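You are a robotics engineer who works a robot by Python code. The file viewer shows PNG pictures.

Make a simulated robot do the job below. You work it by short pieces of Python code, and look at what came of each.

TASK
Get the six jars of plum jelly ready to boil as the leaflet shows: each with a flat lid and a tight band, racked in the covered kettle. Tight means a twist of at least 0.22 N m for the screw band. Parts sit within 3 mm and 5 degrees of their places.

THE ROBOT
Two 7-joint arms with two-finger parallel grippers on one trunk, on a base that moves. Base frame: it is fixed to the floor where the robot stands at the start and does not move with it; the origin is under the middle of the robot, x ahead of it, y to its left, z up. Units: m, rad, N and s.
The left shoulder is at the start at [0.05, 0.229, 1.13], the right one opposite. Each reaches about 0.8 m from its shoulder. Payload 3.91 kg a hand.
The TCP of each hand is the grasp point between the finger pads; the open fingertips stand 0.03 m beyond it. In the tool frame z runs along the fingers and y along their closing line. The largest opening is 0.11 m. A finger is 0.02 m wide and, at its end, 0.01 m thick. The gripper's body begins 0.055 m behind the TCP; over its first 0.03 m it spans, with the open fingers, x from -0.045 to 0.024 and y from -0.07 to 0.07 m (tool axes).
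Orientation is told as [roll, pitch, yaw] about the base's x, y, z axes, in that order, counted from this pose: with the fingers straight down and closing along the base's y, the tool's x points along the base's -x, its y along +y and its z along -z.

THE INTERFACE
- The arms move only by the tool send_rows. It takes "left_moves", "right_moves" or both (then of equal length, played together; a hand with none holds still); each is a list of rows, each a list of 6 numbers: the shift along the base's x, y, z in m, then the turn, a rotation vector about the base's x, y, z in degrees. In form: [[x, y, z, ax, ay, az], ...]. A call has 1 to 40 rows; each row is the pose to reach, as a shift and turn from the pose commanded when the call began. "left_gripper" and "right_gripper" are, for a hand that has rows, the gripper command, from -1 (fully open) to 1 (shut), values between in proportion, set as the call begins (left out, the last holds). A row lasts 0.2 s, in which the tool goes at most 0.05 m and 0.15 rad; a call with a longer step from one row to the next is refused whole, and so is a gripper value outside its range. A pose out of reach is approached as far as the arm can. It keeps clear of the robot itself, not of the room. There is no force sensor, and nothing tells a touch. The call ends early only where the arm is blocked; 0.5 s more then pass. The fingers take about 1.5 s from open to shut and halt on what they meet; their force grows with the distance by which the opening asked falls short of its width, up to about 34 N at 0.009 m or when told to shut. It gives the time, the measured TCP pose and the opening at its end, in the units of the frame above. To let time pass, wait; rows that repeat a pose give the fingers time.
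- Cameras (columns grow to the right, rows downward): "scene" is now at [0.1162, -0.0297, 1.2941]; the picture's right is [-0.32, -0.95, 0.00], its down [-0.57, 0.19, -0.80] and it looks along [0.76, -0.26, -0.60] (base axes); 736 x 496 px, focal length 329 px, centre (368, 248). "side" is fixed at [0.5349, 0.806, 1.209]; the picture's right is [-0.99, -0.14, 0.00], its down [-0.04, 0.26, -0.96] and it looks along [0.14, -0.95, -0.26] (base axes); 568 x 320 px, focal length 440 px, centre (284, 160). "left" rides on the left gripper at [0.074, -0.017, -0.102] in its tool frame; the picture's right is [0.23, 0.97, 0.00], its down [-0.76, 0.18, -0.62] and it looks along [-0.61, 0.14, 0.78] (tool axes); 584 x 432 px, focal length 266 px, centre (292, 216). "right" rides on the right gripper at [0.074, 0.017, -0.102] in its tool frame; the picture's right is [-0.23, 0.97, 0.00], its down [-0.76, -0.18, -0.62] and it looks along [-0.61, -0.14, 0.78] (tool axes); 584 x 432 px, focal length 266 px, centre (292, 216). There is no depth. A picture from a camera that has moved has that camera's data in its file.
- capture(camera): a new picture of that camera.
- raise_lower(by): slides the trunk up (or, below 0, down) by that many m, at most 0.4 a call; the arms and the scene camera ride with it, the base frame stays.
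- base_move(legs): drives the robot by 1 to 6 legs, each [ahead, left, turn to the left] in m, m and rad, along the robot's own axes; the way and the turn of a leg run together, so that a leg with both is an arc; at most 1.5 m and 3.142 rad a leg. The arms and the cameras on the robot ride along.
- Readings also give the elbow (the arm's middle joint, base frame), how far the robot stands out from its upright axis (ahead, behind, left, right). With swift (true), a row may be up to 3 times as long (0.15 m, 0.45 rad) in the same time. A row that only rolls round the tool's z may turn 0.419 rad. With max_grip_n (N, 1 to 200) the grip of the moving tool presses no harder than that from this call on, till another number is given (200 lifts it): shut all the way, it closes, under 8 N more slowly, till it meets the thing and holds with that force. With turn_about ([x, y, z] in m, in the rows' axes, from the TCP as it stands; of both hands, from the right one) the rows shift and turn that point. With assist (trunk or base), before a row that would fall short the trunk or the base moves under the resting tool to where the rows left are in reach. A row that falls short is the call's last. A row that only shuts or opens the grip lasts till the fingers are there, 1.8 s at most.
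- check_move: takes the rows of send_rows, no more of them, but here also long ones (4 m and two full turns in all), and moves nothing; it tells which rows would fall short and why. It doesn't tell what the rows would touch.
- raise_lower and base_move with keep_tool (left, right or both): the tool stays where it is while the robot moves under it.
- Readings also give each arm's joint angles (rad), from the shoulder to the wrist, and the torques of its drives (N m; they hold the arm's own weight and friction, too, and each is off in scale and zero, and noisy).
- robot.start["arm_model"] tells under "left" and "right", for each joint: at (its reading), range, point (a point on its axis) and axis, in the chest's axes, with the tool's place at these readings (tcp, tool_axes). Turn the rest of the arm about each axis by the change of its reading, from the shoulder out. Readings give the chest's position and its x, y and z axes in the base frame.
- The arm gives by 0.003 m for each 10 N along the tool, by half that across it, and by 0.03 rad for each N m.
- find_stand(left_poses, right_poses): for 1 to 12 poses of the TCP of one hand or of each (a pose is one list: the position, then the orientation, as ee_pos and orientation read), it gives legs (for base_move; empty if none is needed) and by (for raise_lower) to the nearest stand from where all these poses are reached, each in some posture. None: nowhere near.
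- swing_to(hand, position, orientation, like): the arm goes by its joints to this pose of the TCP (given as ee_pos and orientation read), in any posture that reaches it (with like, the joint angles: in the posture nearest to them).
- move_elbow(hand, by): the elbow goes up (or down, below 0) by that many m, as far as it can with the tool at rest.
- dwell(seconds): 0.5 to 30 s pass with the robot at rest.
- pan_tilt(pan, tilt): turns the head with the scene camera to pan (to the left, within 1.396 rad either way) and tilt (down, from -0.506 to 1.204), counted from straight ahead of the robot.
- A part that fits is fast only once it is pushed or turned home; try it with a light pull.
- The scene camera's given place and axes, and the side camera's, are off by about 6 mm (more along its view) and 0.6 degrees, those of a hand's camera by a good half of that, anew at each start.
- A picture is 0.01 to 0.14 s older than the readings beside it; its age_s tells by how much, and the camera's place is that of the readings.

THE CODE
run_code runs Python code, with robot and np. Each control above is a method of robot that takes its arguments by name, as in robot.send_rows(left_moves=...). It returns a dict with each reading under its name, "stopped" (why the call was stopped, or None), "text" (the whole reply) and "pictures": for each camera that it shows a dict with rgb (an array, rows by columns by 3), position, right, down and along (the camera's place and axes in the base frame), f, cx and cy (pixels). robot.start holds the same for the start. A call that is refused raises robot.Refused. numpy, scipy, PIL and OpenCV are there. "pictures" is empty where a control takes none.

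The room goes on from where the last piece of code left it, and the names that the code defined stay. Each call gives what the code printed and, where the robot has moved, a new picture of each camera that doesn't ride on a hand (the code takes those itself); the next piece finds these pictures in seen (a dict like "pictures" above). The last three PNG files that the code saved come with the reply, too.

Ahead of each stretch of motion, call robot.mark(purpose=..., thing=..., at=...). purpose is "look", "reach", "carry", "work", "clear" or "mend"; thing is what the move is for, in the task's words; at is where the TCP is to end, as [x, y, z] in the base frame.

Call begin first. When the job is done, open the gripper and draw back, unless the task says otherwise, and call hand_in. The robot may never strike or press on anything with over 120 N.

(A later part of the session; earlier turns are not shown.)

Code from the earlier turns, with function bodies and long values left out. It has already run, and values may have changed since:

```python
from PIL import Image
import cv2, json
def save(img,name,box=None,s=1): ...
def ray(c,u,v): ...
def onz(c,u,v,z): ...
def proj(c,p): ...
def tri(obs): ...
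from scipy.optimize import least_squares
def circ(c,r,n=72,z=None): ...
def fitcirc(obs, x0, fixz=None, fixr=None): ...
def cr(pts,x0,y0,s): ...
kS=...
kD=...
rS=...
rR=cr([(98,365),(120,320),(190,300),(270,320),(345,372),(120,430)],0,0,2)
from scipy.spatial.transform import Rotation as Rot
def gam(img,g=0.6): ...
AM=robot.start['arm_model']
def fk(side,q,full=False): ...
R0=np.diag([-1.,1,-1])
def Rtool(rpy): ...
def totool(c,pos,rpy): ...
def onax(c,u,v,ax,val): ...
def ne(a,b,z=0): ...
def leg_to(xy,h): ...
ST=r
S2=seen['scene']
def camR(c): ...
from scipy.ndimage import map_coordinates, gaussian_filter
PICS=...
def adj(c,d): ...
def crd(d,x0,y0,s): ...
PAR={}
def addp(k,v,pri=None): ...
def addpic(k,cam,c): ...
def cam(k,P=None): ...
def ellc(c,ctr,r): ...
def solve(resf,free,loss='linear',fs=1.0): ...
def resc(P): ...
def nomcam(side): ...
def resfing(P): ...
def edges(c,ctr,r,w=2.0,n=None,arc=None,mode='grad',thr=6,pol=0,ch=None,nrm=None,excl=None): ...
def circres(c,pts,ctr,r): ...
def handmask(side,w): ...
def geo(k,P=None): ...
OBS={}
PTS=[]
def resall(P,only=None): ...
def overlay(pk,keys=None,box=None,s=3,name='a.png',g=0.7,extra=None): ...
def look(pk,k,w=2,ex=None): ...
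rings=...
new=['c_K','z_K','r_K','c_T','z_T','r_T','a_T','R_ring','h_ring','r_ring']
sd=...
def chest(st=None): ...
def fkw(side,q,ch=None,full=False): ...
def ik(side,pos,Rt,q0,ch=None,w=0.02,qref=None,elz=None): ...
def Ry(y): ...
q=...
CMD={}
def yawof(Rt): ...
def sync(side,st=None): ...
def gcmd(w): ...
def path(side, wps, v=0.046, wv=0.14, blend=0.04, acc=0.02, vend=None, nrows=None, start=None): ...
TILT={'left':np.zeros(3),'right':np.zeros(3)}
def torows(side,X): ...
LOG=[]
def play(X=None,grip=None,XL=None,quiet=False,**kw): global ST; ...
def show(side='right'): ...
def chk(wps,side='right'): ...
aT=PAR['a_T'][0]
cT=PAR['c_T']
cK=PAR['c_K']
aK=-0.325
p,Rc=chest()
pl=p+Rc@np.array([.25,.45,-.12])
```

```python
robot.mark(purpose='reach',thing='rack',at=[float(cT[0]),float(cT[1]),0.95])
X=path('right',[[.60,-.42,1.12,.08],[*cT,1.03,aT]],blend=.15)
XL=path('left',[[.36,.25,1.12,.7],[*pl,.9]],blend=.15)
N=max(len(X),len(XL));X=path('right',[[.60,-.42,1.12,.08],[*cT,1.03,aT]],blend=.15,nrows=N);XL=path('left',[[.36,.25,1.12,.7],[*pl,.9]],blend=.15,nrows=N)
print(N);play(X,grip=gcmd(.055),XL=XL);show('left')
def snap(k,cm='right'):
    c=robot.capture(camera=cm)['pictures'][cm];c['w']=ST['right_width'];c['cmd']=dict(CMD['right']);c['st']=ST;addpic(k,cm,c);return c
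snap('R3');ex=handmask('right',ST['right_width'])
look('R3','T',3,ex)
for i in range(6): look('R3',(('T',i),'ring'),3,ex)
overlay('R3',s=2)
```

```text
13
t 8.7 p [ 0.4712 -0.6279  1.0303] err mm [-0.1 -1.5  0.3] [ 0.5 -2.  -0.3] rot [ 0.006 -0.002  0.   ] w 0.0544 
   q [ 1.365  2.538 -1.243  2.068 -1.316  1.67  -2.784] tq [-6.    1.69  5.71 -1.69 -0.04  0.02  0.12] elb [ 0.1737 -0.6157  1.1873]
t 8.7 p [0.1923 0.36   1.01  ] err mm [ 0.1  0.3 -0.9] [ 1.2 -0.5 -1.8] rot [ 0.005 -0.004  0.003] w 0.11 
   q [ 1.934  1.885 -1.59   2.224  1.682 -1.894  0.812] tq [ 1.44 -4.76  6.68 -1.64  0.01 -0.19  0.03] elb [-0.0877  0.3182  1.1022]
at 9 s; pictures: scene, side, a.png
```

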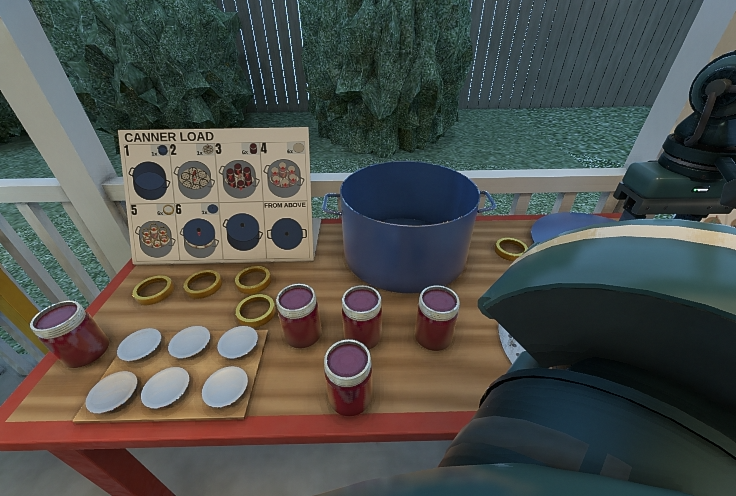

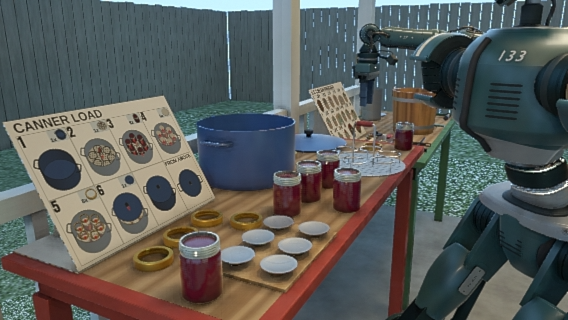

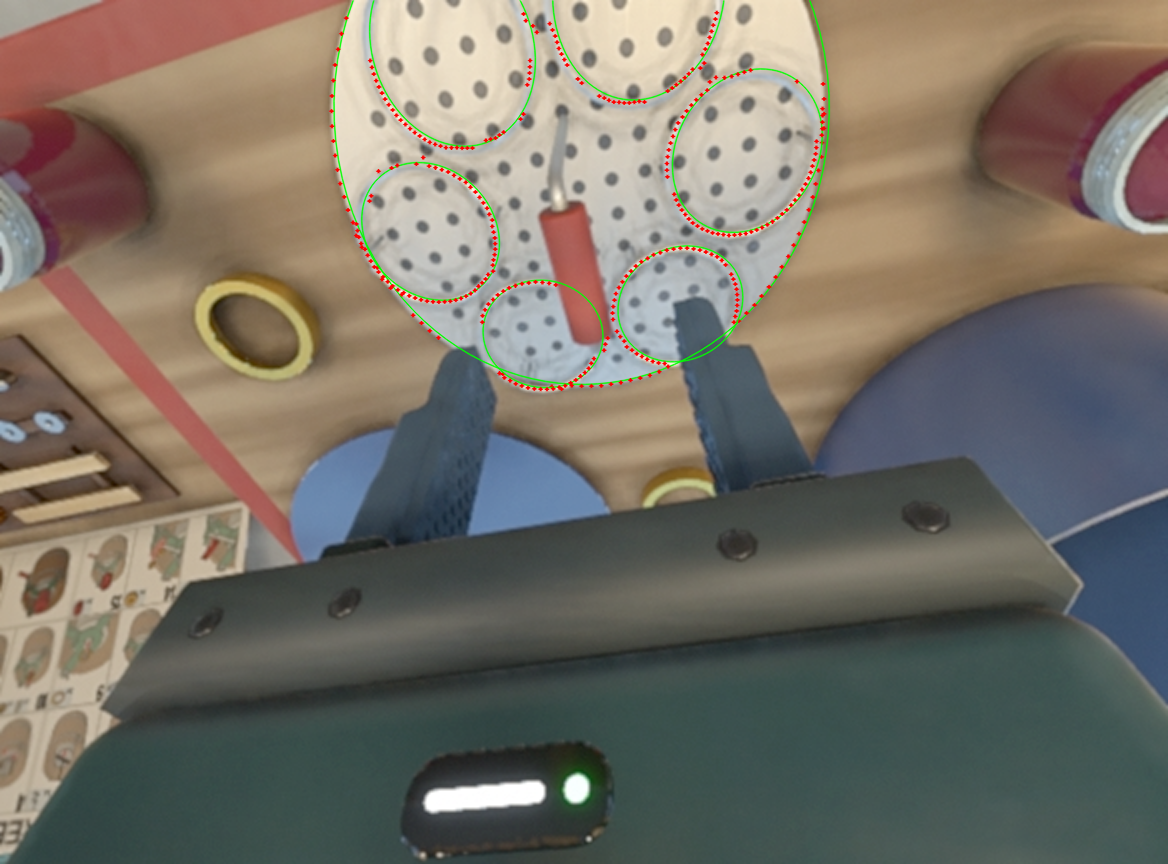

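```python
addpic('S3','scene',seen['scene'])
save(seen['scene']['rgb'],'b.png',(112,122,322,268),7)
def rings_(pk,nm,w,ex,idx=range(6),ch=(-1,0,1),pol=1,thr=4):
    for i in idx:
        k=((nm,i),'ring');pts=edges(cam(pk),*geo(k),w,mode='ridge',pol=pol,ch=ch,thr=thr,excl=ex);OBS[(pk,k)]=(pts,.5*max(1,np.sqrt(len(pts)/8)))
for it,w in enumerate((3,1.5)):
    look('R3','T',w,ex);rings_('R3','T',w,ex);look('R3','b6',w,ex);look('R3',('b6','bi'),w,ex)
    sd,rr=solve(resall,list(PAR),loss='c')
for k in new+['m_right','p_R3','z_j','z_l','z_b','r_b','c_b6']:print(k,PAR[k],sd[k])
cT=PAR['c_T'];aT=PAR['a_T'][0]
print('handle',tri([(cam('S'),500+860/8,200+238/8),(cam('D'),180+923/5,80+218/5),(cam('R'),84,254),(cam('R3'),575/2,274/2)]))
u=np.array([np.cos(aT),np.sin(aT),0]);v=np.array([-u[1],u[0],0]);H=np.r_[cT,.9377]
cy=[np.array([H+u*a+.008*(v*np.cos(t)+np.array([0,0,np.sin(t)])) for t in np.linspace(0,6.28,20)]) for a in(-.028,.028)]
overlay('R3',box=(80,0,430,210),s=4,extra=cy)
```

```text
c_K [ 0.8273 -0.4532] [0.0015 0.001 ]
z_K [0.9685] [0.0017]
r_K [0.1435] [0.0005]
c_T [ 0.4731 -0.6296] [0.0008 0.0009]
z_T [0.8022] [0.0017]
r_T [0.1381] [0.0003]
a_T [-0.3382] [0.0017]
R_ring [0.0861] [0.0002]
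h_ring [0.0324] [0.0003]
r_ring [0.0376] [0.0001]
m_right [ 0.0015  0.0009 -0.002   0.006  -0.0014  0.0012] [0.0002 0.0008 0.0012 0.0014 0.0013 0.0011]
p_R3 [ 0.0004 -0.0011  0.0002 -0.0003  0.0005 -0.0011] [0.0007 0.0006 0.0006 0.0011 0.001  0.001 ]
z_j [0.8975] [0.0016]
z_l [0.8241] [0.0017]
z_b [0.8154] [0.0017]
r_b [0.036] [0.0001]
c_b6 [ 0.4298 -0.8567] [0.001  0.0014]
handle (array([ 0.4721, -0.6287,  0.9375]), [array([-0.,  0.]), array([0.3, 0. ]), array([-0.3, -0.5]), array([1.4, 2.1])])
at 9 s; pictures: b.png, a.png
```

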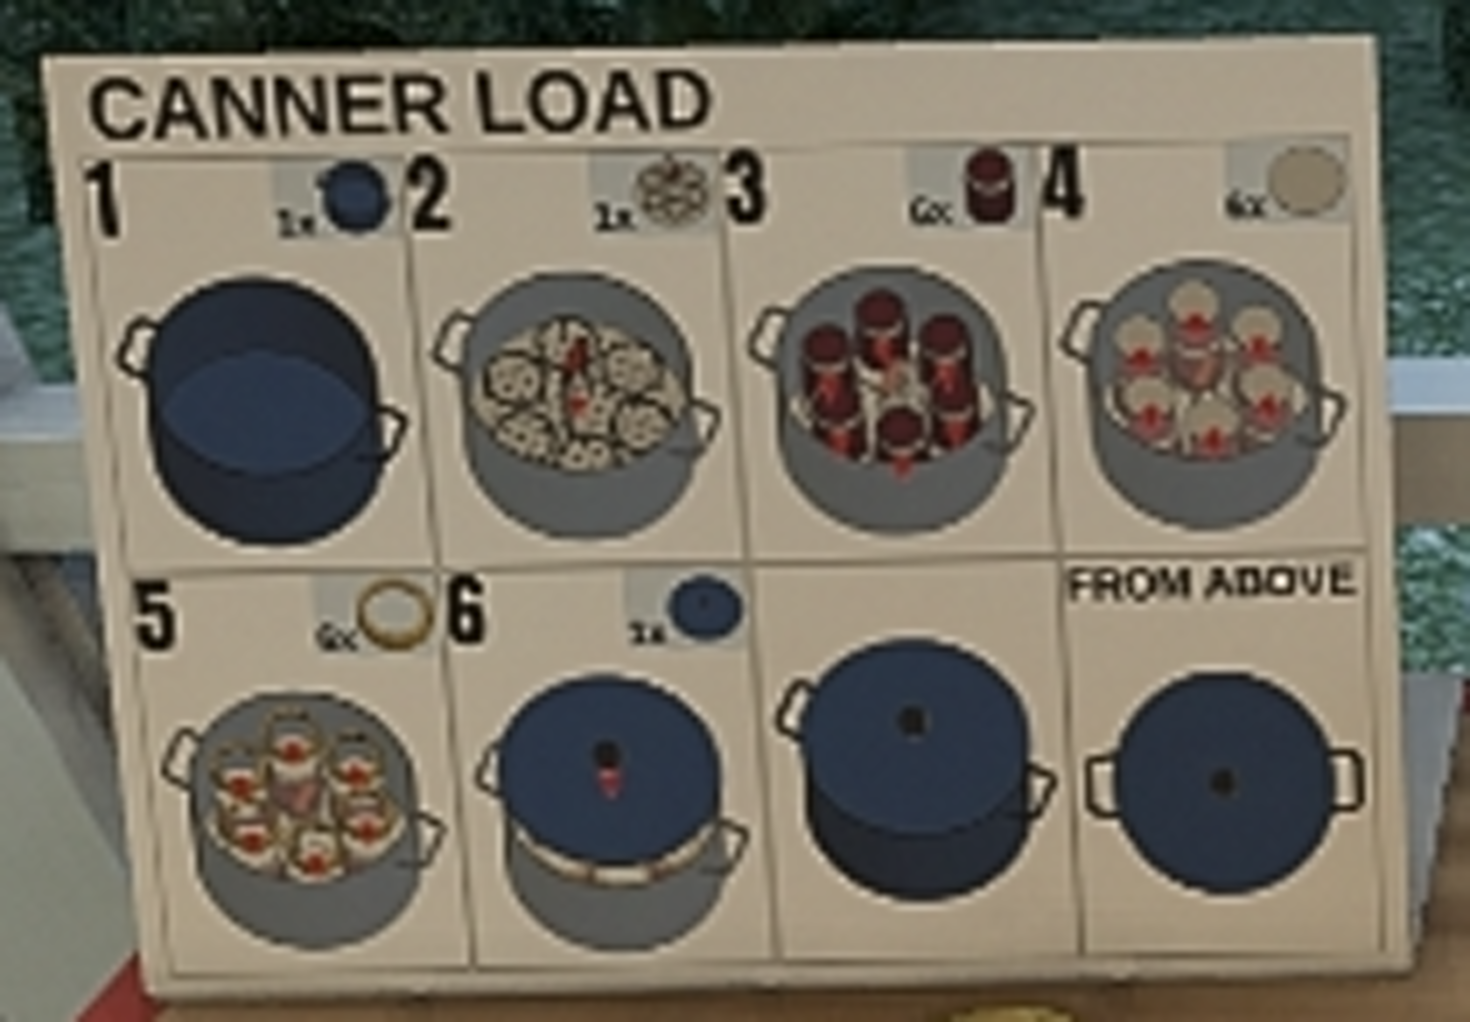

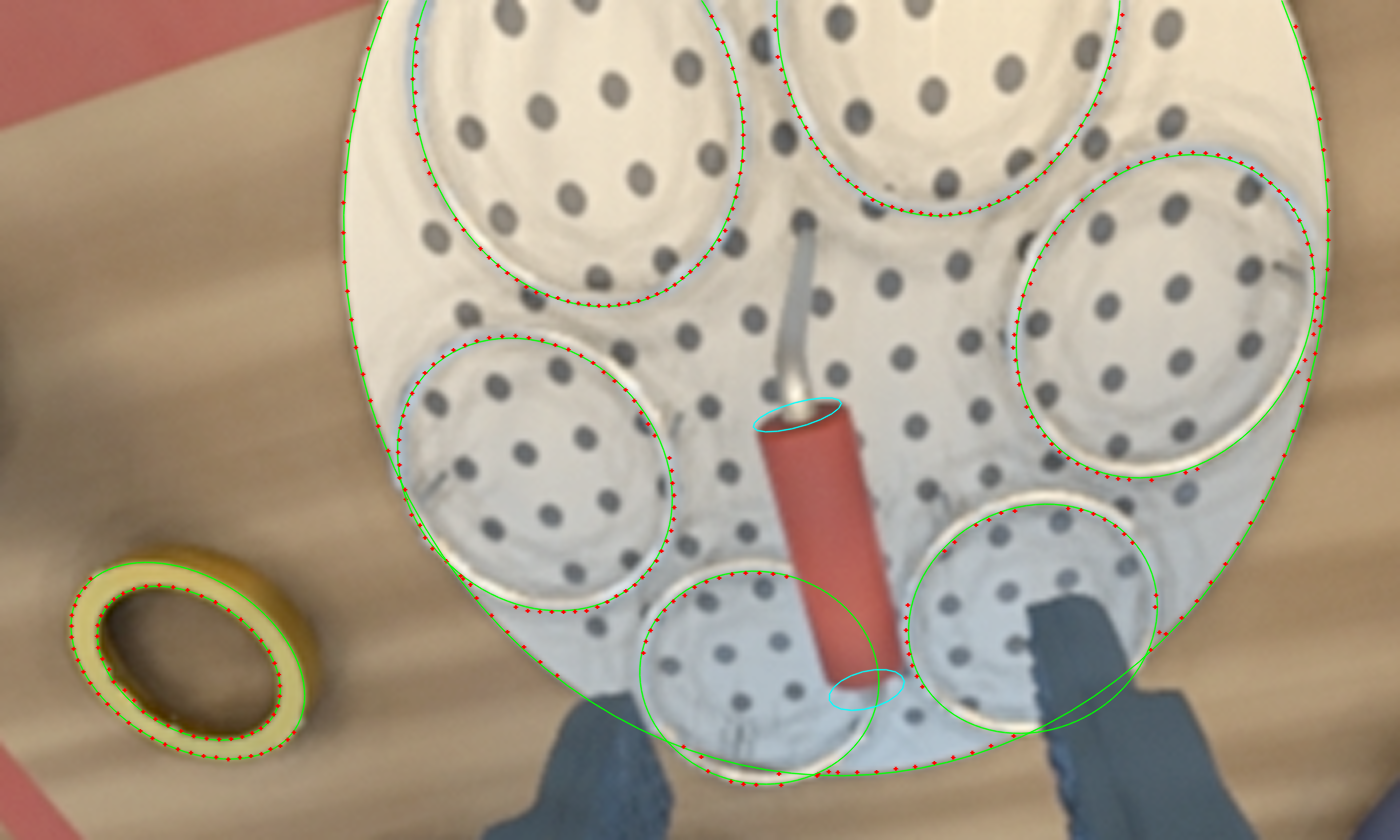

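```python
from scipy.ndimage import gaussian_laplace, maximum_filter
def blobs(c,sig=1.6,thr=6,ex=None):
    g=c['rgb'].astype(float).mean(2);Lp=gaussian_laplace(g,sig)*sig**2
    m=(Lp==maximum_filter(Lp,5))&(Lp>thr)
    if ex is not None: m&=~ex
    m[:3]=m[-3:]=False;m[:,:3]=m[:,-3:]=False;out=[]
    for v,u in zip(*np.nonzero(m)):
        w=Lp[v-1:v+2,u-1:u+2];gx=(w[1,2]-w[1,0])/2;gy=(w[2,1]-w[0,1])/2
        Hs=np.array([[w[1,2]-2*w[1,1]+w[1,0],(w[2,2]-w[2,0]-w[0,2]+w[0,0])/4],[0,w[2,1]-2*w[1,1]+w[0,1]]]);Hs[1,0]=Hs[0,1]
        ev=np.linalg.eigvalsh(Hs)
        if ev[1]>=0 or ev[0]/ev[1]>3.5: continue
        out.append(np.array([u+.5,v+.5])-np.linalg.solve(Hs,[gx,gy]))
    return np.array(out)
def rackxy(nm,X,P=None):
    P=P or PAR;a=P['a_'+nm][0];d=X[:,:2]-P['c_'+nm];return np.stack([d[:,0]*np.cos(a)+d[:,1]*np.sin(a),-d[:,0]*np.sin(a)+d[:,1]*np.cos(a)],1)
B=blobs(cam('R3'),ex=ex);X=np.array([onz(cam('R3'),*b,PAR['z_T'][0]) for b in B]);G=rackxy('T',X);G=G[np.hypot(*G.T)<.125]
print(np.round(np.sort(G[:,0])*1e3,1));print(np.round(np.sort(G[:,1])*1e3,1))
```

```text
[-96.3 -81.3 -81.3 -81.2 -81.1 -77.4 -77.3 -77.2 -77.1 -77.1 -73.5 -72.4 -66.4 -62.  -62.  -61.8 -61.8 -61.7 -61.7 -61.5 -61.5 -61.3 -57.8 -57.8 -57.6 -57.6
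 -57.5 -57.5 -57.5 -57.4 -49.2 -47.8 -43.1 -43.  -42.  -41.8 -41.4 -41.3 -40.8 -40.5 -40.5 -39.  -38.9 -38.7 -38.3 -38.2 -37.8 -34.6 -32.5 -30.5 -28.3 -21.9
 -21.3 -21.3 -20.1 -20.1 -19.6 -19.5 -19.5 -19.4 -18.9 -18.9 -12.2  -2.1  -1.8  -1.4  -1.2  -1.2  -1.2  -1.2  -1.1  -1.   -0.9  -0.4  -0.4  -0.2  -0.    6.3
   6.8   8.4   9.9  17.7  18.1  18.2  18.2  18.3  18.4  18.4  18.4  18.6  18.8  19.   29.2  29.9  37.3  37.7  37.7  37.8  37.8  37.8  37.9  37.9  39.   46.
  54.8  55.7  56.6  56.9  57.1  57.3  57.5  57.7  58.2  59.7  64.7  66.1  76.4  76.8  76.9  76.9  77.   85.2  92.7  96.3  96.3  96.4 105.3 107.8 115.3 116.
 118.4]
[-116.8 -116.8 -107.7 -107.3  -97.8  -97.7  -97.3  -97.3  -97.2  -97.1  -97.   -92.5  -88.2  -87.7  -79.7  -77.9  -77.8  -77.7  -77.7  -77.6  -77.4  -77.4
  -76.9  -71.8  -60.3  -59.9  -59.7  -58.7  -58.4  -58.3  -58.3  -58.3  -58.2  -58.2  -58.2  -58.1  -57.6  -49.5  -49.3  -48.4  -38.9  -38.8  -38.7  -38.7
  -38.7  -38.7  -38.7  -38.7  -38.6  -38.6  -38.4  -37.9  -33.7  -29.4  -19.9  -19.7  -19.2  -19.1  -18.   -15.5  -10.9   -0.4    0.2    0.2    0.3    0.4
    0.8    1.1    1.4    2.    19.2   19.5   19.7   19.8   19.8   19.9   19.9   20.7   21.8   24.5   29.8   38.4   38.8   38.9   39.2   39.5   40.1   44.
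   48.4   50.7   53.7   55.5   57.6   57.8   58.7   58.9   59.4   59.5   60.    66.1   66.7   74.7   77.8   77.8   77.8   77.9   78.9   79.    79.1   79.1
   79.7   81.    82.7   84.3   84.7   87.7   90.1   96.6   96.6   96.9   97.    97.    97.3   97.9   98.7   99.1   99.2  115.4  116.5  117.5  118.2]
at 9 s; pictures: none, as the robot has not moved
```

```python
def rect(c,ctr,z,half=.15,a=0,px=1000,g=0.8):
    t=np.linspace(-half,half,px);U,V=np.meshgrid(t,t)  # picture up = +a direction, right = clockwise
    X=np.stack([ctr[0]-V*np.cos(a)+U*np.sin(a),ctr[1]-V*np.sin(a)-U*np.cos(a),np.full(U.shape,z)],-1).reshape(-1,3)
    q=(proj(c,X)-.5).reshape(px,px,2).astype(np.float32)
    return cv2.remap(gam(c['rgb'],g),q[...,0],q[...,1],cv2.INTER_CUBIC)
im=rect(cam('R3'),cT,PAR['z_T'][0],a=aT)
for i in range(-7,8):
    for j in range(-7,8): cv2.circle(im,(int(500+j*.0194/.3*1000),int(500+i*.0194/.3*1000)),2,(255,0,0),-1)
Image.fromarray(im).save('a.png')
```

```text
at 9 s; pictures: a.png
```

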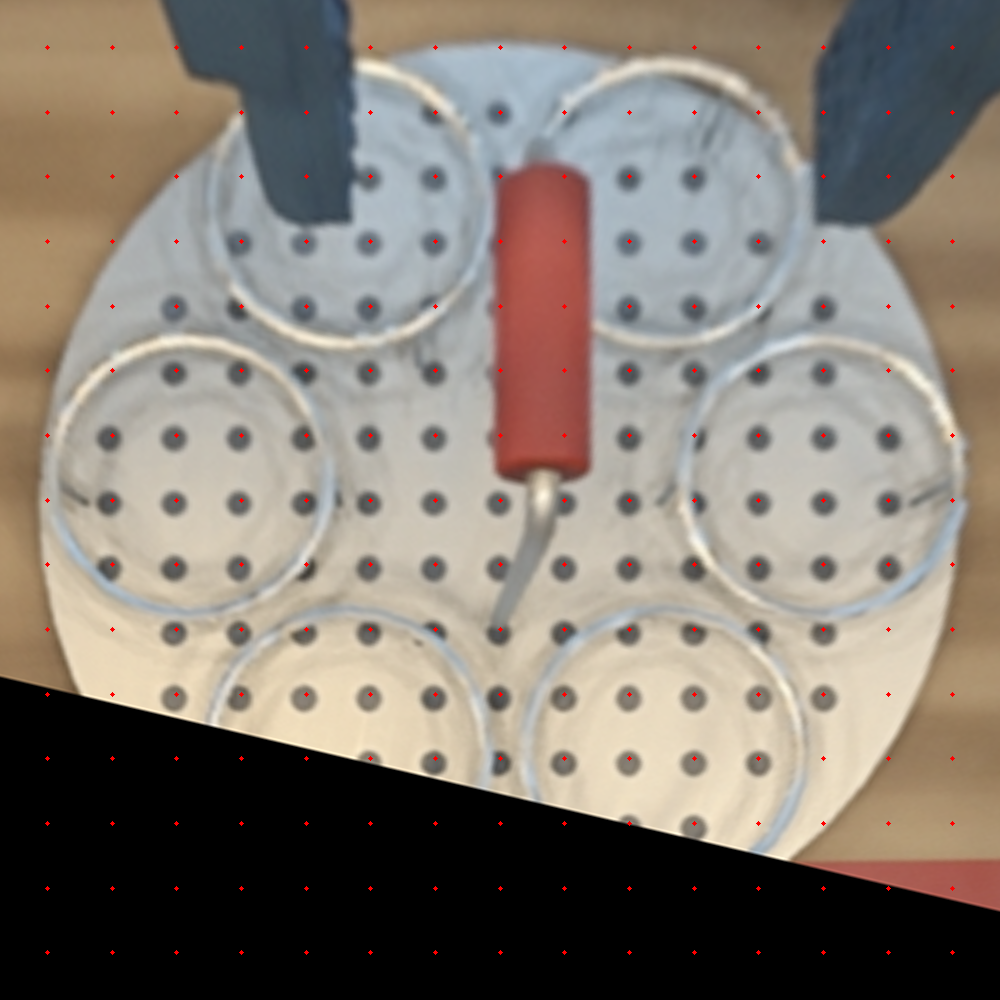

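```python
addp('pitch',.01945)
DOT={}
def dotpos(nm,ij,P):
    a=P['a_'+nm][0];g=ij*P['pitch'][0]
    return np.stack([P['c_'+nm][0]+g[:,0]*np.cos(a)-g[:,1]*np.sin(a),P['c_'+nm][1]+g[:,0]*np.sin(a)+g[:,1]*np.cos(a),np.full(len(g),P['z_'+nm][0])],1)
def dots(pk,nm,ex=None,sig=1.6,tol=.0022,thr=8):
    c=cam(pk);B=blobs(c,sig,thr,ex);X=np.array([onz(c,*b,PAR['z_'+nm][0]) for b in B]);G=rackxy(nm,X);ij=np.round(G/PAR['pitch'][0])
    ok=(np.hypot(*(G-ij*PAR['pitch'][0]).T)<tol)&(np.hypot(*ij.T)<6.4)
    DOT[(pk,nm)]=(ij[ok],B[ok],.3*max(1,np.sqrt(ok.sum()/12)));return ok.sum()
_resall0=resall
def resall(P,only=None):
    out=[_resall0(P,only)]
    for (pk,nm),(ij,B,sg) in DOT.items():
        if len(B) and not(only and pk not in only): out.append(((proj(cam(pk,P),dotpos(nm,ij,P))-B)/sg).ravel())
    return np.concatenate(out)
for i in range(6): OBS.pop(('R3',(('T',i),'ring')),None)
print(dots('R3','T',ex),dots('R2','T',handmask('right',.11)),dots('R','T',handmask('right',.11),1.0,.003,4),dots('S','T',None,1.0,.003,4))
sd,rr=solve(resall,list(PAR),loss='c')
for k in new+['pitch','m_right','p_R3','z_j','z_l','z_b','r_b','c_b6']:print(k,PAR[k],sd[k])
cT=PAR['c_T'].copy();aT=PAR['a_T'][0]
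```

```text
74 6 72 74
c_K [ 0.827  -0.4532] [0.0015 0.001 ]
z_K [0.9676] [0.0017]
r_K [0.1435] [0.0005]
c_T [ 0.4724 -0.6289] [0.0008 0.0009]
z_T [0.8028] [0.0017]
r_T [0.138] [0.0003]
a_T [-0.3393] [0.0015]
R_ring [0.0859] [0.0002]
h_ring [0.0316] [0.0002]
r_ring [0.0374] [0.0001]
pitch [0.0194] [0.]
m_right [ 0.0014  0.0012 -0.002   0.0076 -0.0009  0.0017] [0.0002 0.0008 0.0012 0.0014 0.0013 0.0011]
p_R3 [ 0.0002 -0.0003 -0.0004  0.0002  0.0009 -0.0007] [0.0007 0.0006 0.0006 0.0011 0.001  0.001 ]
z_j [0.8968] [0.0016]
z_l [0.8234] [0.0017]
z_b [0.8144] [0.0017]
r_b [0.0361] [0.0001]
c_b6 [ 0.4297 -0.8575] [0.001  0.0014]
at 9 s; pictures: none, as the robot has not moved
```

```python
TILT['right']=np.array([-.003,0.001,0])
play(path('right',[[cT[0],cT[1]+.001,.945,aT]]))
def hold(nr=1): return np.tile(np.r_[CMD['right']['p'],CMD['right']['yaw']],(nr,1))
play(hold(1),grip=1)
snap('R4');ex=handmask('right',ST['right_width']);print(dots('R4','T',ex,2.4,.004));overlay('R4',s=2,extra=[circ([*cT,PAR['z_T'][0]],.138)])
```

```text
t 10.2 p [ 0.4724 -0.6257  0.9444] err mm [-0.   2.2 -0.6] [0.1 1.4 0.2] rot [-0.004  0.004  0.   ] w 0.0544 
   q [ 1.438  2.525 -1.543  2.126 -1.51   1.477 -2.758] tq [-4.63  1.62  4.95 -0.8  -0.12 -0.12  0.09] elb [ 0.1723 -0.6201  1.1622]
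t 11.1 p [ 0.4719 -0.6267  0.9445] err mm [-0.5  1.2 -0.5] [ 0.7  0.9 -0.2] rot [-0.005  0.002  0.   ] w 0.0174 
   q [ 1.44   2.525 -1.545  2.124 -1.51   1.473 -2.759] tq [-5.43  1.19  5.36 -0.63  0.19 -0.12  0.05] elb [ 0.1723 -0.6201  1.1622]
89
at 11 s; pictures: scene, side, a.png
```

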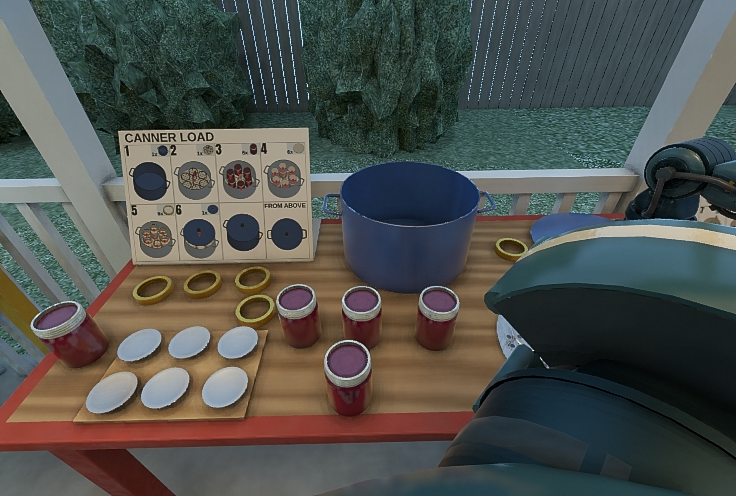

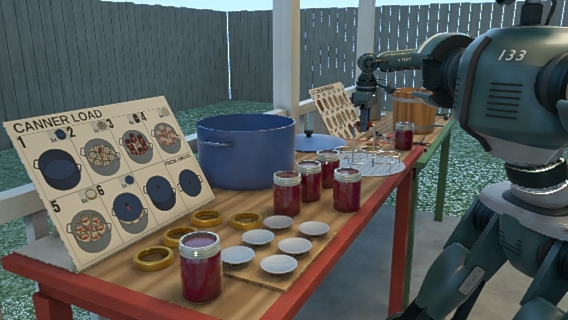

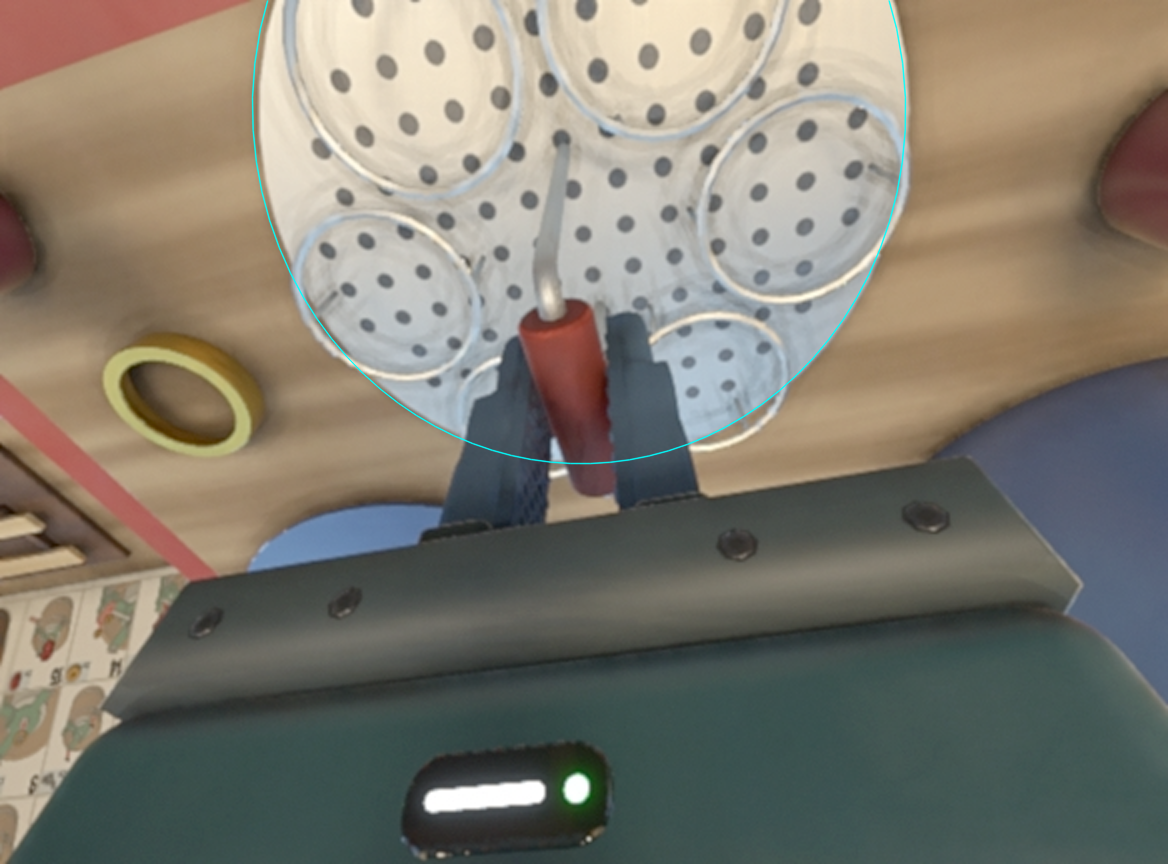

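```python
ij4,B4,_=DOT.pop(('R4','T'))
def rackpnp(c,ij,B,x0):
    g=np.c_[ij*PAR['pitch'][0],np.zeros(len(ij))]
    s=least_squares(lambda x:(proj(c,Rot.from_euler('xyz',x[3:]).apply(g)+x[:3])-B).ravel(),x0,loss='cauchy',f_scale=.3,x_scale=.01)
    return s.x,np.median(np.abs(s.fun))
x4,er=rackpnp(cam('R4'),ij4,B4,np.r_[cT,.803,0,0,aT]);print(x4,er)
cK=PAR['c_K'].copy();TILT['right']=np.zeros(3)
robot.mark(purpose='carry',thing='rack into the kettle',at=[float(cK[0]),float(cK[1]),.948])
X=path('right',[[cT[0]+.005,cT[1],1.135,aT],[*cK,1.135,aK]],v=.04,blend=.07,acc=.012);print(len(X))
play(X)
snap('R5');overlay('R5',s=2,extra=[circ([*cK,PAR['z_K'][0]],.1435),circ([*cK,.993],.138)])
```

```text
[ 0.4735 -0.6272  0.8017 -0.0088 -0.0134 -0.3376] 0.4766498392658747
18
t 15.7 p [ 0.8251 -0.4529  1.1346] err mm [-1.9  0.3 -0.4] [0.  0.2 1.6] rot [ 0.003  0.001 -0.004] w 0.0174 
   q [-0.637  2.3    0.367  0.878 -0.883  1.653 -2.663] tq [13.37  8.97  3.9  -4.48 -0.07  0.01  0.08] elb [ 0.5301 -0.4833  1.2905]
at 16 s; pictures: scene, side, a.png
```

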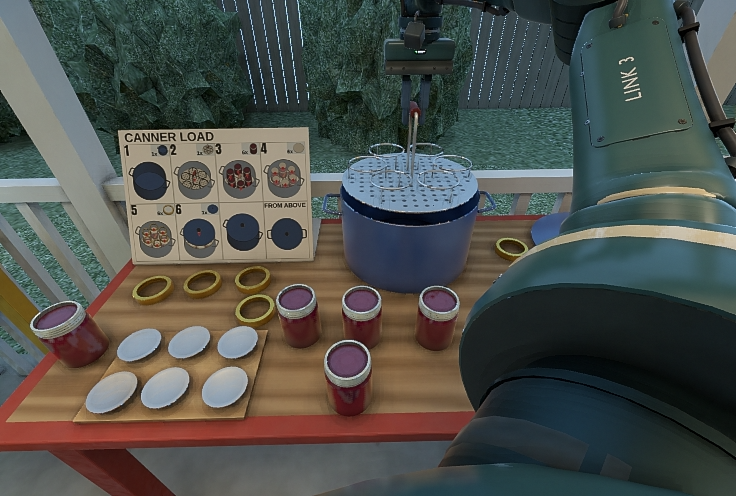

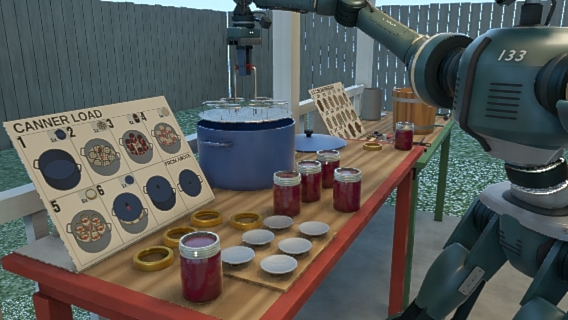

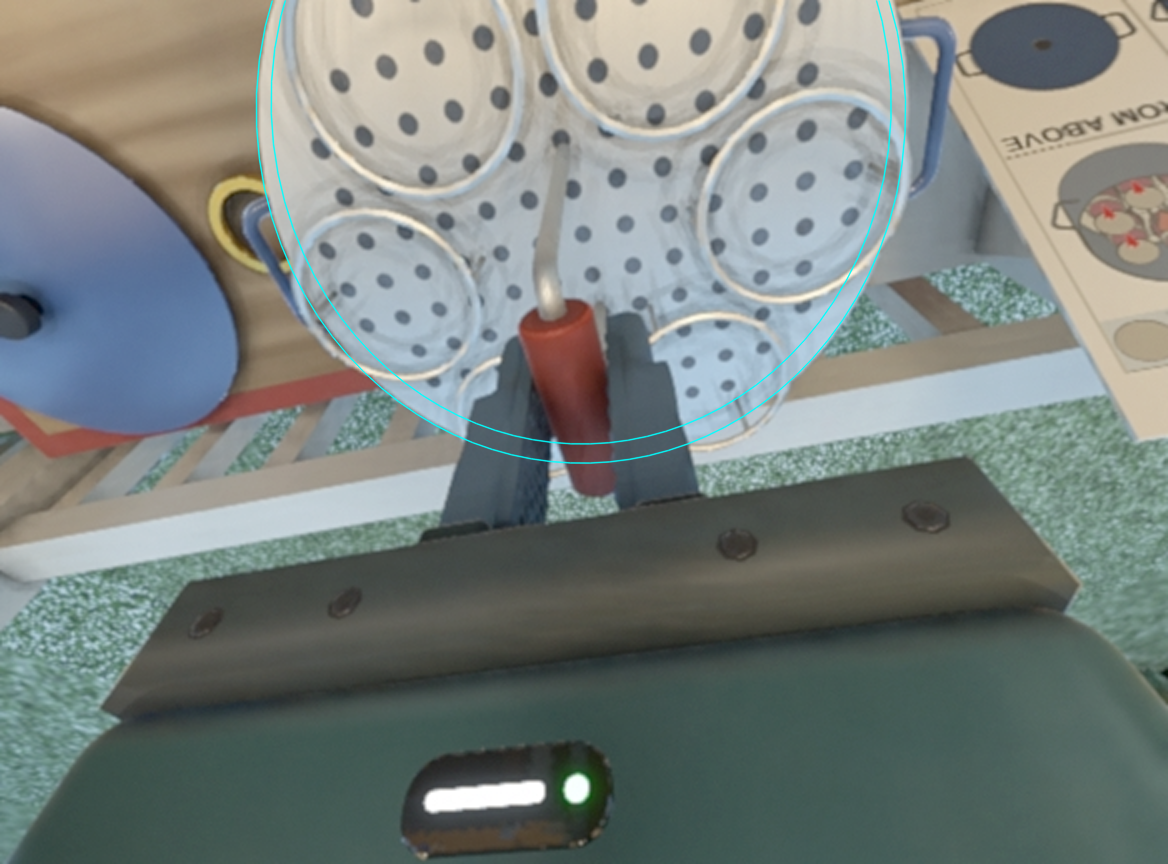

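```python
addpic('S5','scene',seen['scene']);PICS['D5']=('side',seen['side']);addp('p_D5',np.zeros(6),[1e-5]*6)
PAR['p_S5']=PAR['p_S2'].copy()
print([np.round(np.array(seen['scene'][k])-S2[k],4) for k in('position','along')])
addp('c_U',cK);addp('z_U',.993);addp('a_U',aK-.004)
ex=handmask('right',ST['right_width']);print(dots('R5','U',ex,2.4,.003))
ij5,B5,_=DOT[('R5','U')];x5,er=rackpnp(cam('R5'),ij5,B5,np.r_[cK,.993,0,0,aK]);print('hand cam: rack',x5,er)
for pk in('S5','D5'):
    c=cam(pk);tw=np.arctan2(c['position'][1]-cK[1],c['position'][0]-cK[0])
    OBS[(pk,('U','T'))]=(edges(c,[*cK,.993],.138,2.5,arc=(tw,1.6),pol=-1),1.)
    OBS[(pk,'K')]=(edges(c,[*cK,PAR['z_K'][0]],.1435,1.5,arc=(tw,1.3),mode='ridge',pol=1),1.)
for uv in cr([(945,26),(932,170),(250,213)],0,0,2): print('kettle handle corner',rackxy('U',onz(cam('R5'),*uv,.939)[None]))
sd,rr=solve(resall,list(PAR),loss='c')
for k in ['c_K','z_K','c_U','z_U','a_U','p_S5','p_R5']:print(k,PAR[k],sd[k])
overlay('S5',box=(315,130,505,260),s=7);overlay('D5',box=(180,80,310,160),s=10,name='b.png')
```

```text
[array([ 0.0004, -0.0002, -0.0001]), array([-0.0001,  0.    , -0.0003])]
85
hand cam: rack [ 0.8274 -0.4523  0.9932 -0.0053 -0.0108 -0.3296] 0.43724617778573815
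kettle handle corner [[-0.0353  0.1757]]
kettle handle corner [[0.0263 0.1796]]
kettle handle corner [[-0.0352 -0.1759]]
c_K [ 0.8268 -0.4533] [0.0012 0.0009]
z_K [0.9681] [0.0016]
c_U [ 0.8278 -0.4523] [0.0009 0.0007]
z_U [0.9923] [0.0016]
a_U [-0.3303] [0.0022]
p_S5 [-0.0002  0.0001  0.0001 -0.0002 -0.0001 -0.0002] [0.0007 0.0006 0.0008 0.001  0.001  0.0012]
p_R5 [ 0.0002 -0.0004  0.0005  0.0003  0.0002  0.0001] [0.0006 0.0006 0.0007 0.0012 0.0011 0.0012]
at 16 s; pictures: a.png, b.png
```

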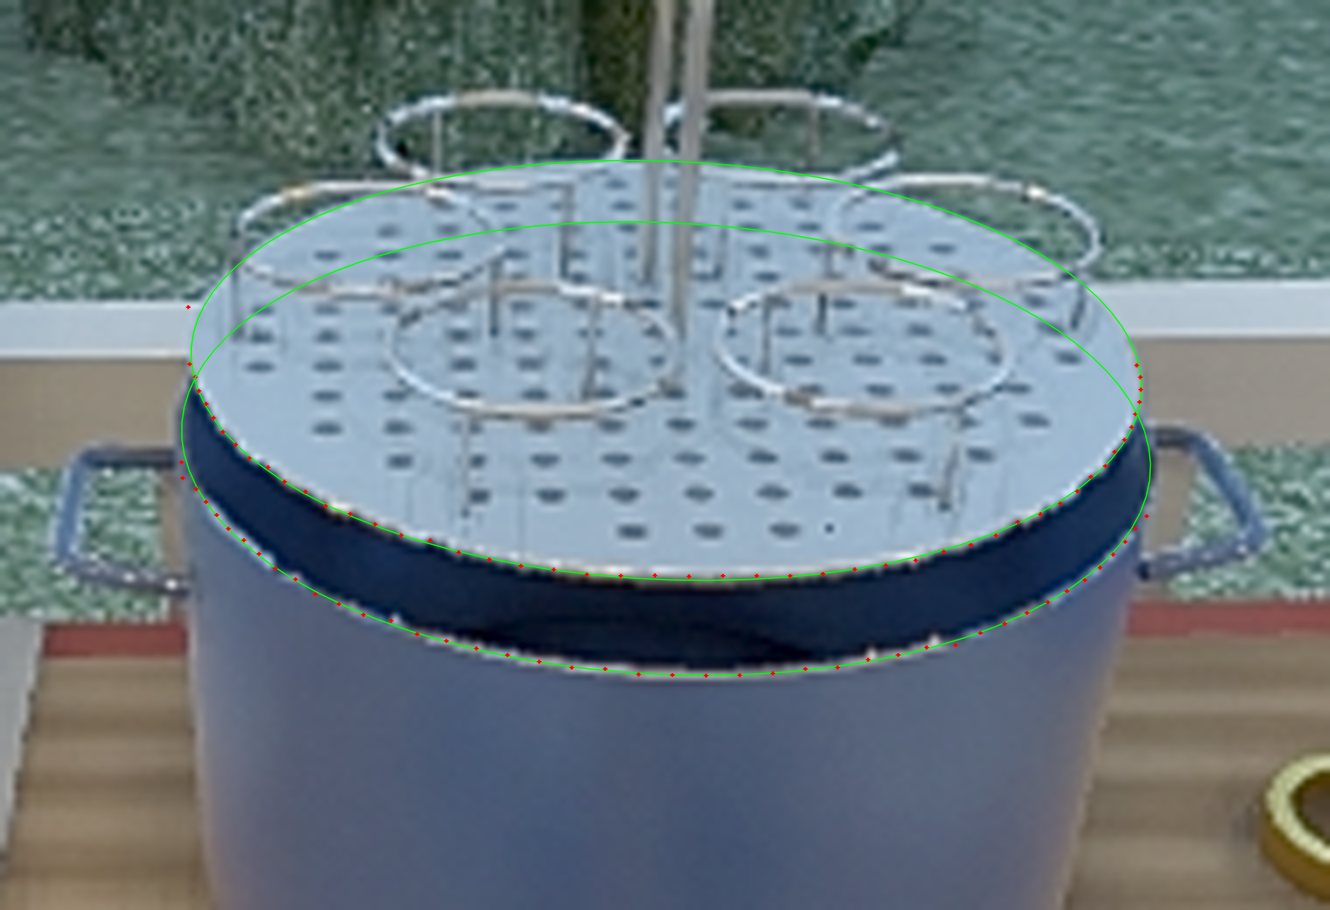

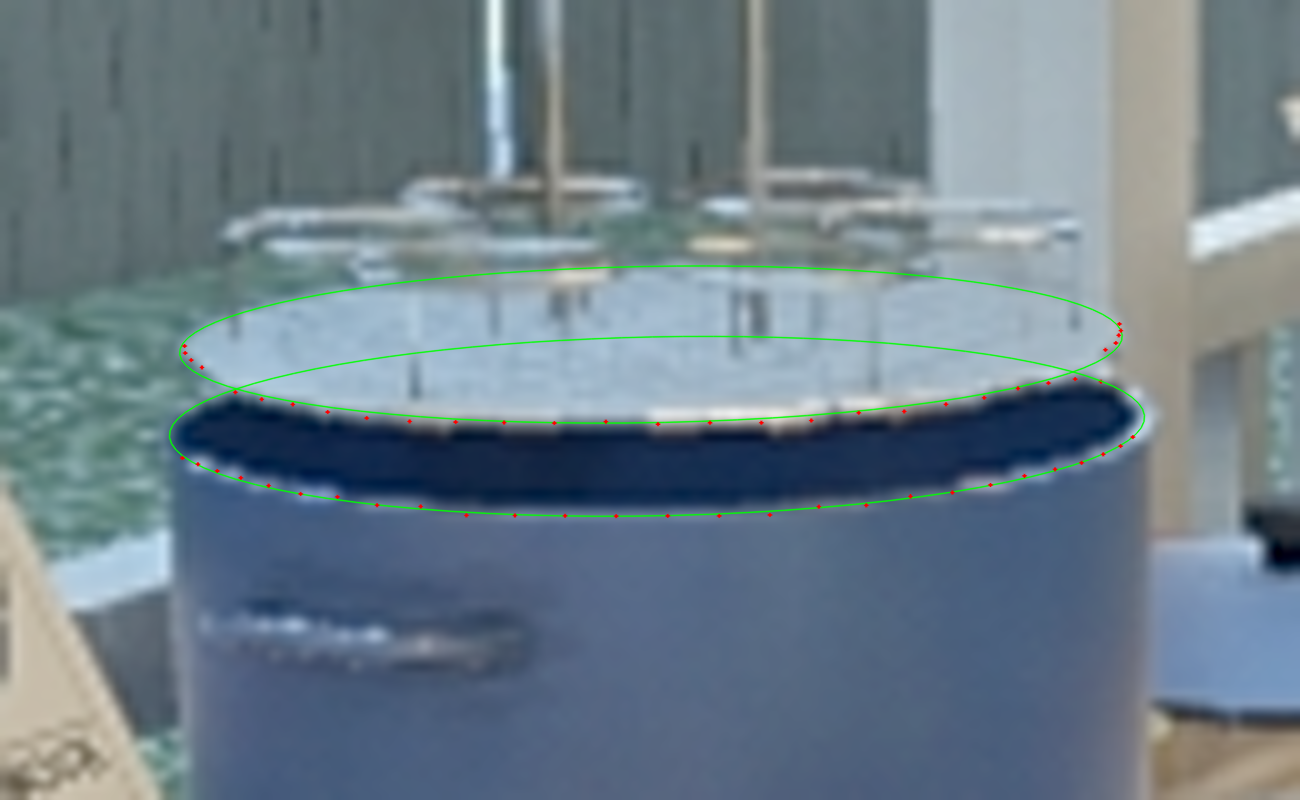

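```python
g=np.c_[ij5*PAR['pitch'][0],np.zeros(len(ij5))];q=proj(cam('R5'),Rot.from_euler('xyz',x5[3:]).apply(g)+x5[:3])
im=cv2.resize(cam('R5')['rgb'][:260,100:480],None,fx=3,fy=3,interpolation=cv2.INTER_CUBIC)
for a,b in zip(q,B5):
    p=(a-[100,0])*3;cv2.arrowedLine(im,tuple(p.astype(int)),tuple((p+(b-a)*30).astype(int)),(255,0,0),1);cv2.circle(im,tuple(((b-[100,0])*3).astype(int)),2,(0,255,0),-1)
Image.fromarray(im).save('a.png')
```

```text
at 16 s; pictures: a.png
```

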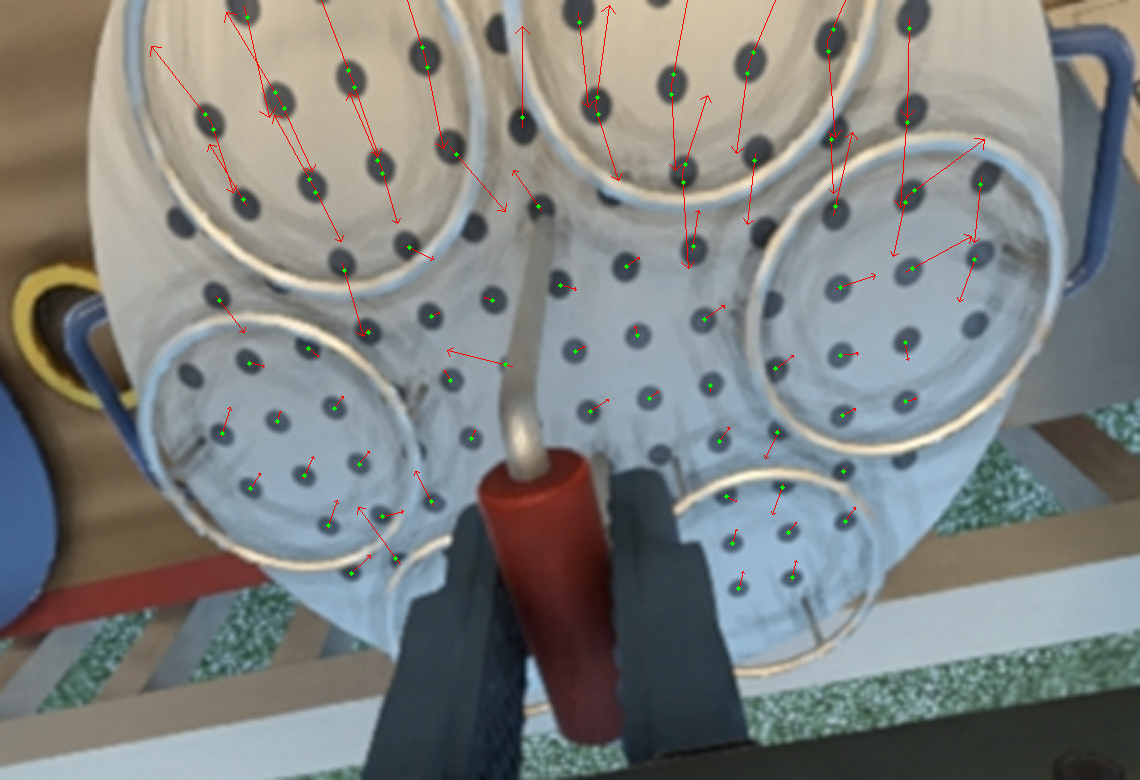

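```python
def dots(pk,nm,ex=None,tol=.003,thr=10):
    c=cam(pk);ctr=PAR['c_'+nm];a=PAR['a_'+nm][0];z=PAR['z_'+nm][0];px=601;half=.15
    im=rect(c,ctr,z,half,a,px,1.0).astype(float).mean(2);sg=.0026/.0005
    Lp=gaussian_laplace(im,sg)*sg**2;out=[];ijs=[];p=PAR['pitch'][0];w=int(tol/.0005)
    for i in range(-6,7):
        for j in range(-6,7):
            if np.hypot(i,j)>6.1: continue
            v=int(round(300-i*p/.0005));u=int(round(300-j*p/.0005));W=Lp[v-w:v+w+1,u-w:u+w+1];k=np.unravel_index(W.argmax(),W.shape)
            if min(k)==0 or max(k)==2*w or W.max()<thr: continue
            v+=k[0]-w;u+=k[1]-w;q=Lp[v-1:v+2,u-1:u+2]
            Hs=np.array([[q[1,2]-2*q[1,1]+q[1,0],(q[2,2]-q[2,0]-q[0,2]+q[0,0])/4],[0,q[2,1]-2*q[1,1]+q[0,1]]]);Hs[1,0]=Hs[0,1]
            ring=map_coordinates(im,[v+12.5*np.sin(np.arange(16)*np.pi/8),u+12.5*np.cos(np.arange(16)*np.pi/8)],order=1)
            if ring.std()>0.14*(ring.mean()-im[v,u]): continue
            d=-np.linalg.solve(Hs,[(q[1,2]-q[1,0])/2,(q[2,1]-q[0,1])/2])
            gx=(300-v-d[1])*.0005;gy=(300-u-d[0])*.0005
            b=proj(c,np.array([ctr[0]+gx*np.cos(a)-gy*np.sin(a),ctr[1]+gx*np.sin(a)+gy*np.cos(a),z]))
            H_,W_=c['rgb'].shape[:2]
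            if not(5<b[0]<W_-5 and 8<b[1]<H_-5) or (ex is not None and ex[int(b[1]),int(b[0])]): continue
            out.append(b);ijs.append((i,j))
    DOT[(pk,nm)]=(np.array(ijs,float).reshape(-1,2),np.array(out).reshape(-1,2),.2*max(1,np.sqrt(len(out)/12)));return len(out)
print(dots('R5','U',ex),dots('R3','T',handmask('right',.055)),dots('R2','T',handmask('right',.11)),dots('R','T',handmask('right',.11)),dots('S','T'),dots('S5','U'))
for pk,nm in(('R5','U'),('R3','T')):
    ij,B,_=DOT[(pk,nm)];print(pk,rackpnp(cam(pk),ij,B,np.r_[PAR['c_'+nm],PAR['z_'+nm],0,0,PAR['a_'+nm]]))
# kettle handle corners tie the kettle to the hand camera
addp('a_K',-.325);addp('kh',[.0326,.178,.939])
def khc(sx,sy): return lambda P:[P['c_K'][0]+sx*P['kh'][0]*np.cos(P['a_K'][0])-sy*P['kh'][1]*np.sin(P['a_K'][0]),P['c_K'][1]+sx*P['kh'][0]*np.sin(P['a_K'][0])+sy*P['kh'][1]*np.cos(P['a_K'][0]),P['kh'][2]]
for (sx,sy),uv in zip([(1,1),(-1,1),(1,-1),(-1,-1)],cr([(160,330),(145,420),(1115,313),(1168,402)],300,140,6)): PTS.append(('S2',khc(sx,sy),np.array(uv),.7))
for (sx,sy),uv in zip([(-1,1),(1,1),(-1,-1)],cr([(1118,42),(1098,268),(73,320)],100,0,3)): PTS.append(('R5',khc(sx,sy),np.array(uv),1.2))
sd,rr=solve(resall,list(PAR),loss='c')
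for k in ['c_K','z_K','r_K','a_K','kh','c_U','z_U','a_U','r_T','m_right','p_R5']:print(k,PAR[k],sd[k])
for pk,fn,uv,sg in PTS: print(pk,proj(cam(pk),np.array(fn(PAR)))-uv)
```

```text
45 63 12 43 65 35
R5 (array([ 0.8273, -0.452 ,  0.9938,  0.0044,  0.0068, -0.3292]), np.float64(0.09376797128412306))
R3 (array([ 0.4717, -0.6285,  0.8048,  0.    ,  0.0012, -0.3392]), np.float64(0.047445598567215086))
c_K [ 0.826  -0.4531] [0.0011 0.0008]
z_K [0.9688] [0.0016]
r_K [0.1434] [0.0004]
a_K [-0.3258] [0.0051]
kh [0.032  0.1784 0.9403] [0.0007 0.0008 0.0018]
c_U [ 0.8277 -0.4523] [0.0009 0.0007]
z_U [0.9933] [0.0015]
a_U [-0.33] [0.0016]
r_T [0.1379] [0.0002]
m_right [ 0.0016  0.001  -0.0021  0.0067 -0.0022  0.0022] [0.0002 0.0008 0.0012 0.0012 0.0012 0.001 ]
p_R5 [ 0.0003 -0.0003  0.0005 -0.0005 -0.     -0.0002] [0.0006 0.0006 0.0006 0.0011 0.0011 0.0011]
S2 [0.0955 0.2945]
S2 [ 0.1134 -0.0064]
S2 [-0.2665  0.2227]
S2 [ 0.162  -0.1923]
R5 [3.4917 0.0212]
R5 [-1.0003  0.1365]
R5 [-1.0124  3.3897]
at 16 s; pictures: none, as the robot has not moved
```

```python
d=PAR['c_K']-PAR['c_U'];p=CMD['right']['p'].copy();yw=aK+.003
X=path('right',[[p[0]+d[0],p[1]+d[1],1.115,yw],[p[0]+d[0],p[1]+d[1],.958,yw]],v=.03,blend=.005,acc=.008);print(len(X))
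play(X)
snap('R6');addp('c_V',PAR['c_K']);addp('z_V',.8165);addp('a_V',aK);print(dots('R6','V',ex))
overlay('R6',s=2,extra=[circ([*PAR['c_K'],PAR['z_K'][0]],.1435),circ([*PAR['c_K'],.8165],.138)])
```

```text
10
t 18.1 p [ 0.8244 -0.4527  0.9581] err mm [-0.9  1.2  0.1] [-0.4  0.1  0.5] rot [ 0.003  0.004 -0.   ] w 0.0174 
   q [-0.824  2.147  0.318  1.154 -0.948  1.244 -2.571] tq [12.91  8.82  4.77 -4.25 -0.1  -0.1   0.11] elb [ 0.5401 -0.5083  1.2342]
34
at 18 s; pictures: scene, side, a.png
```

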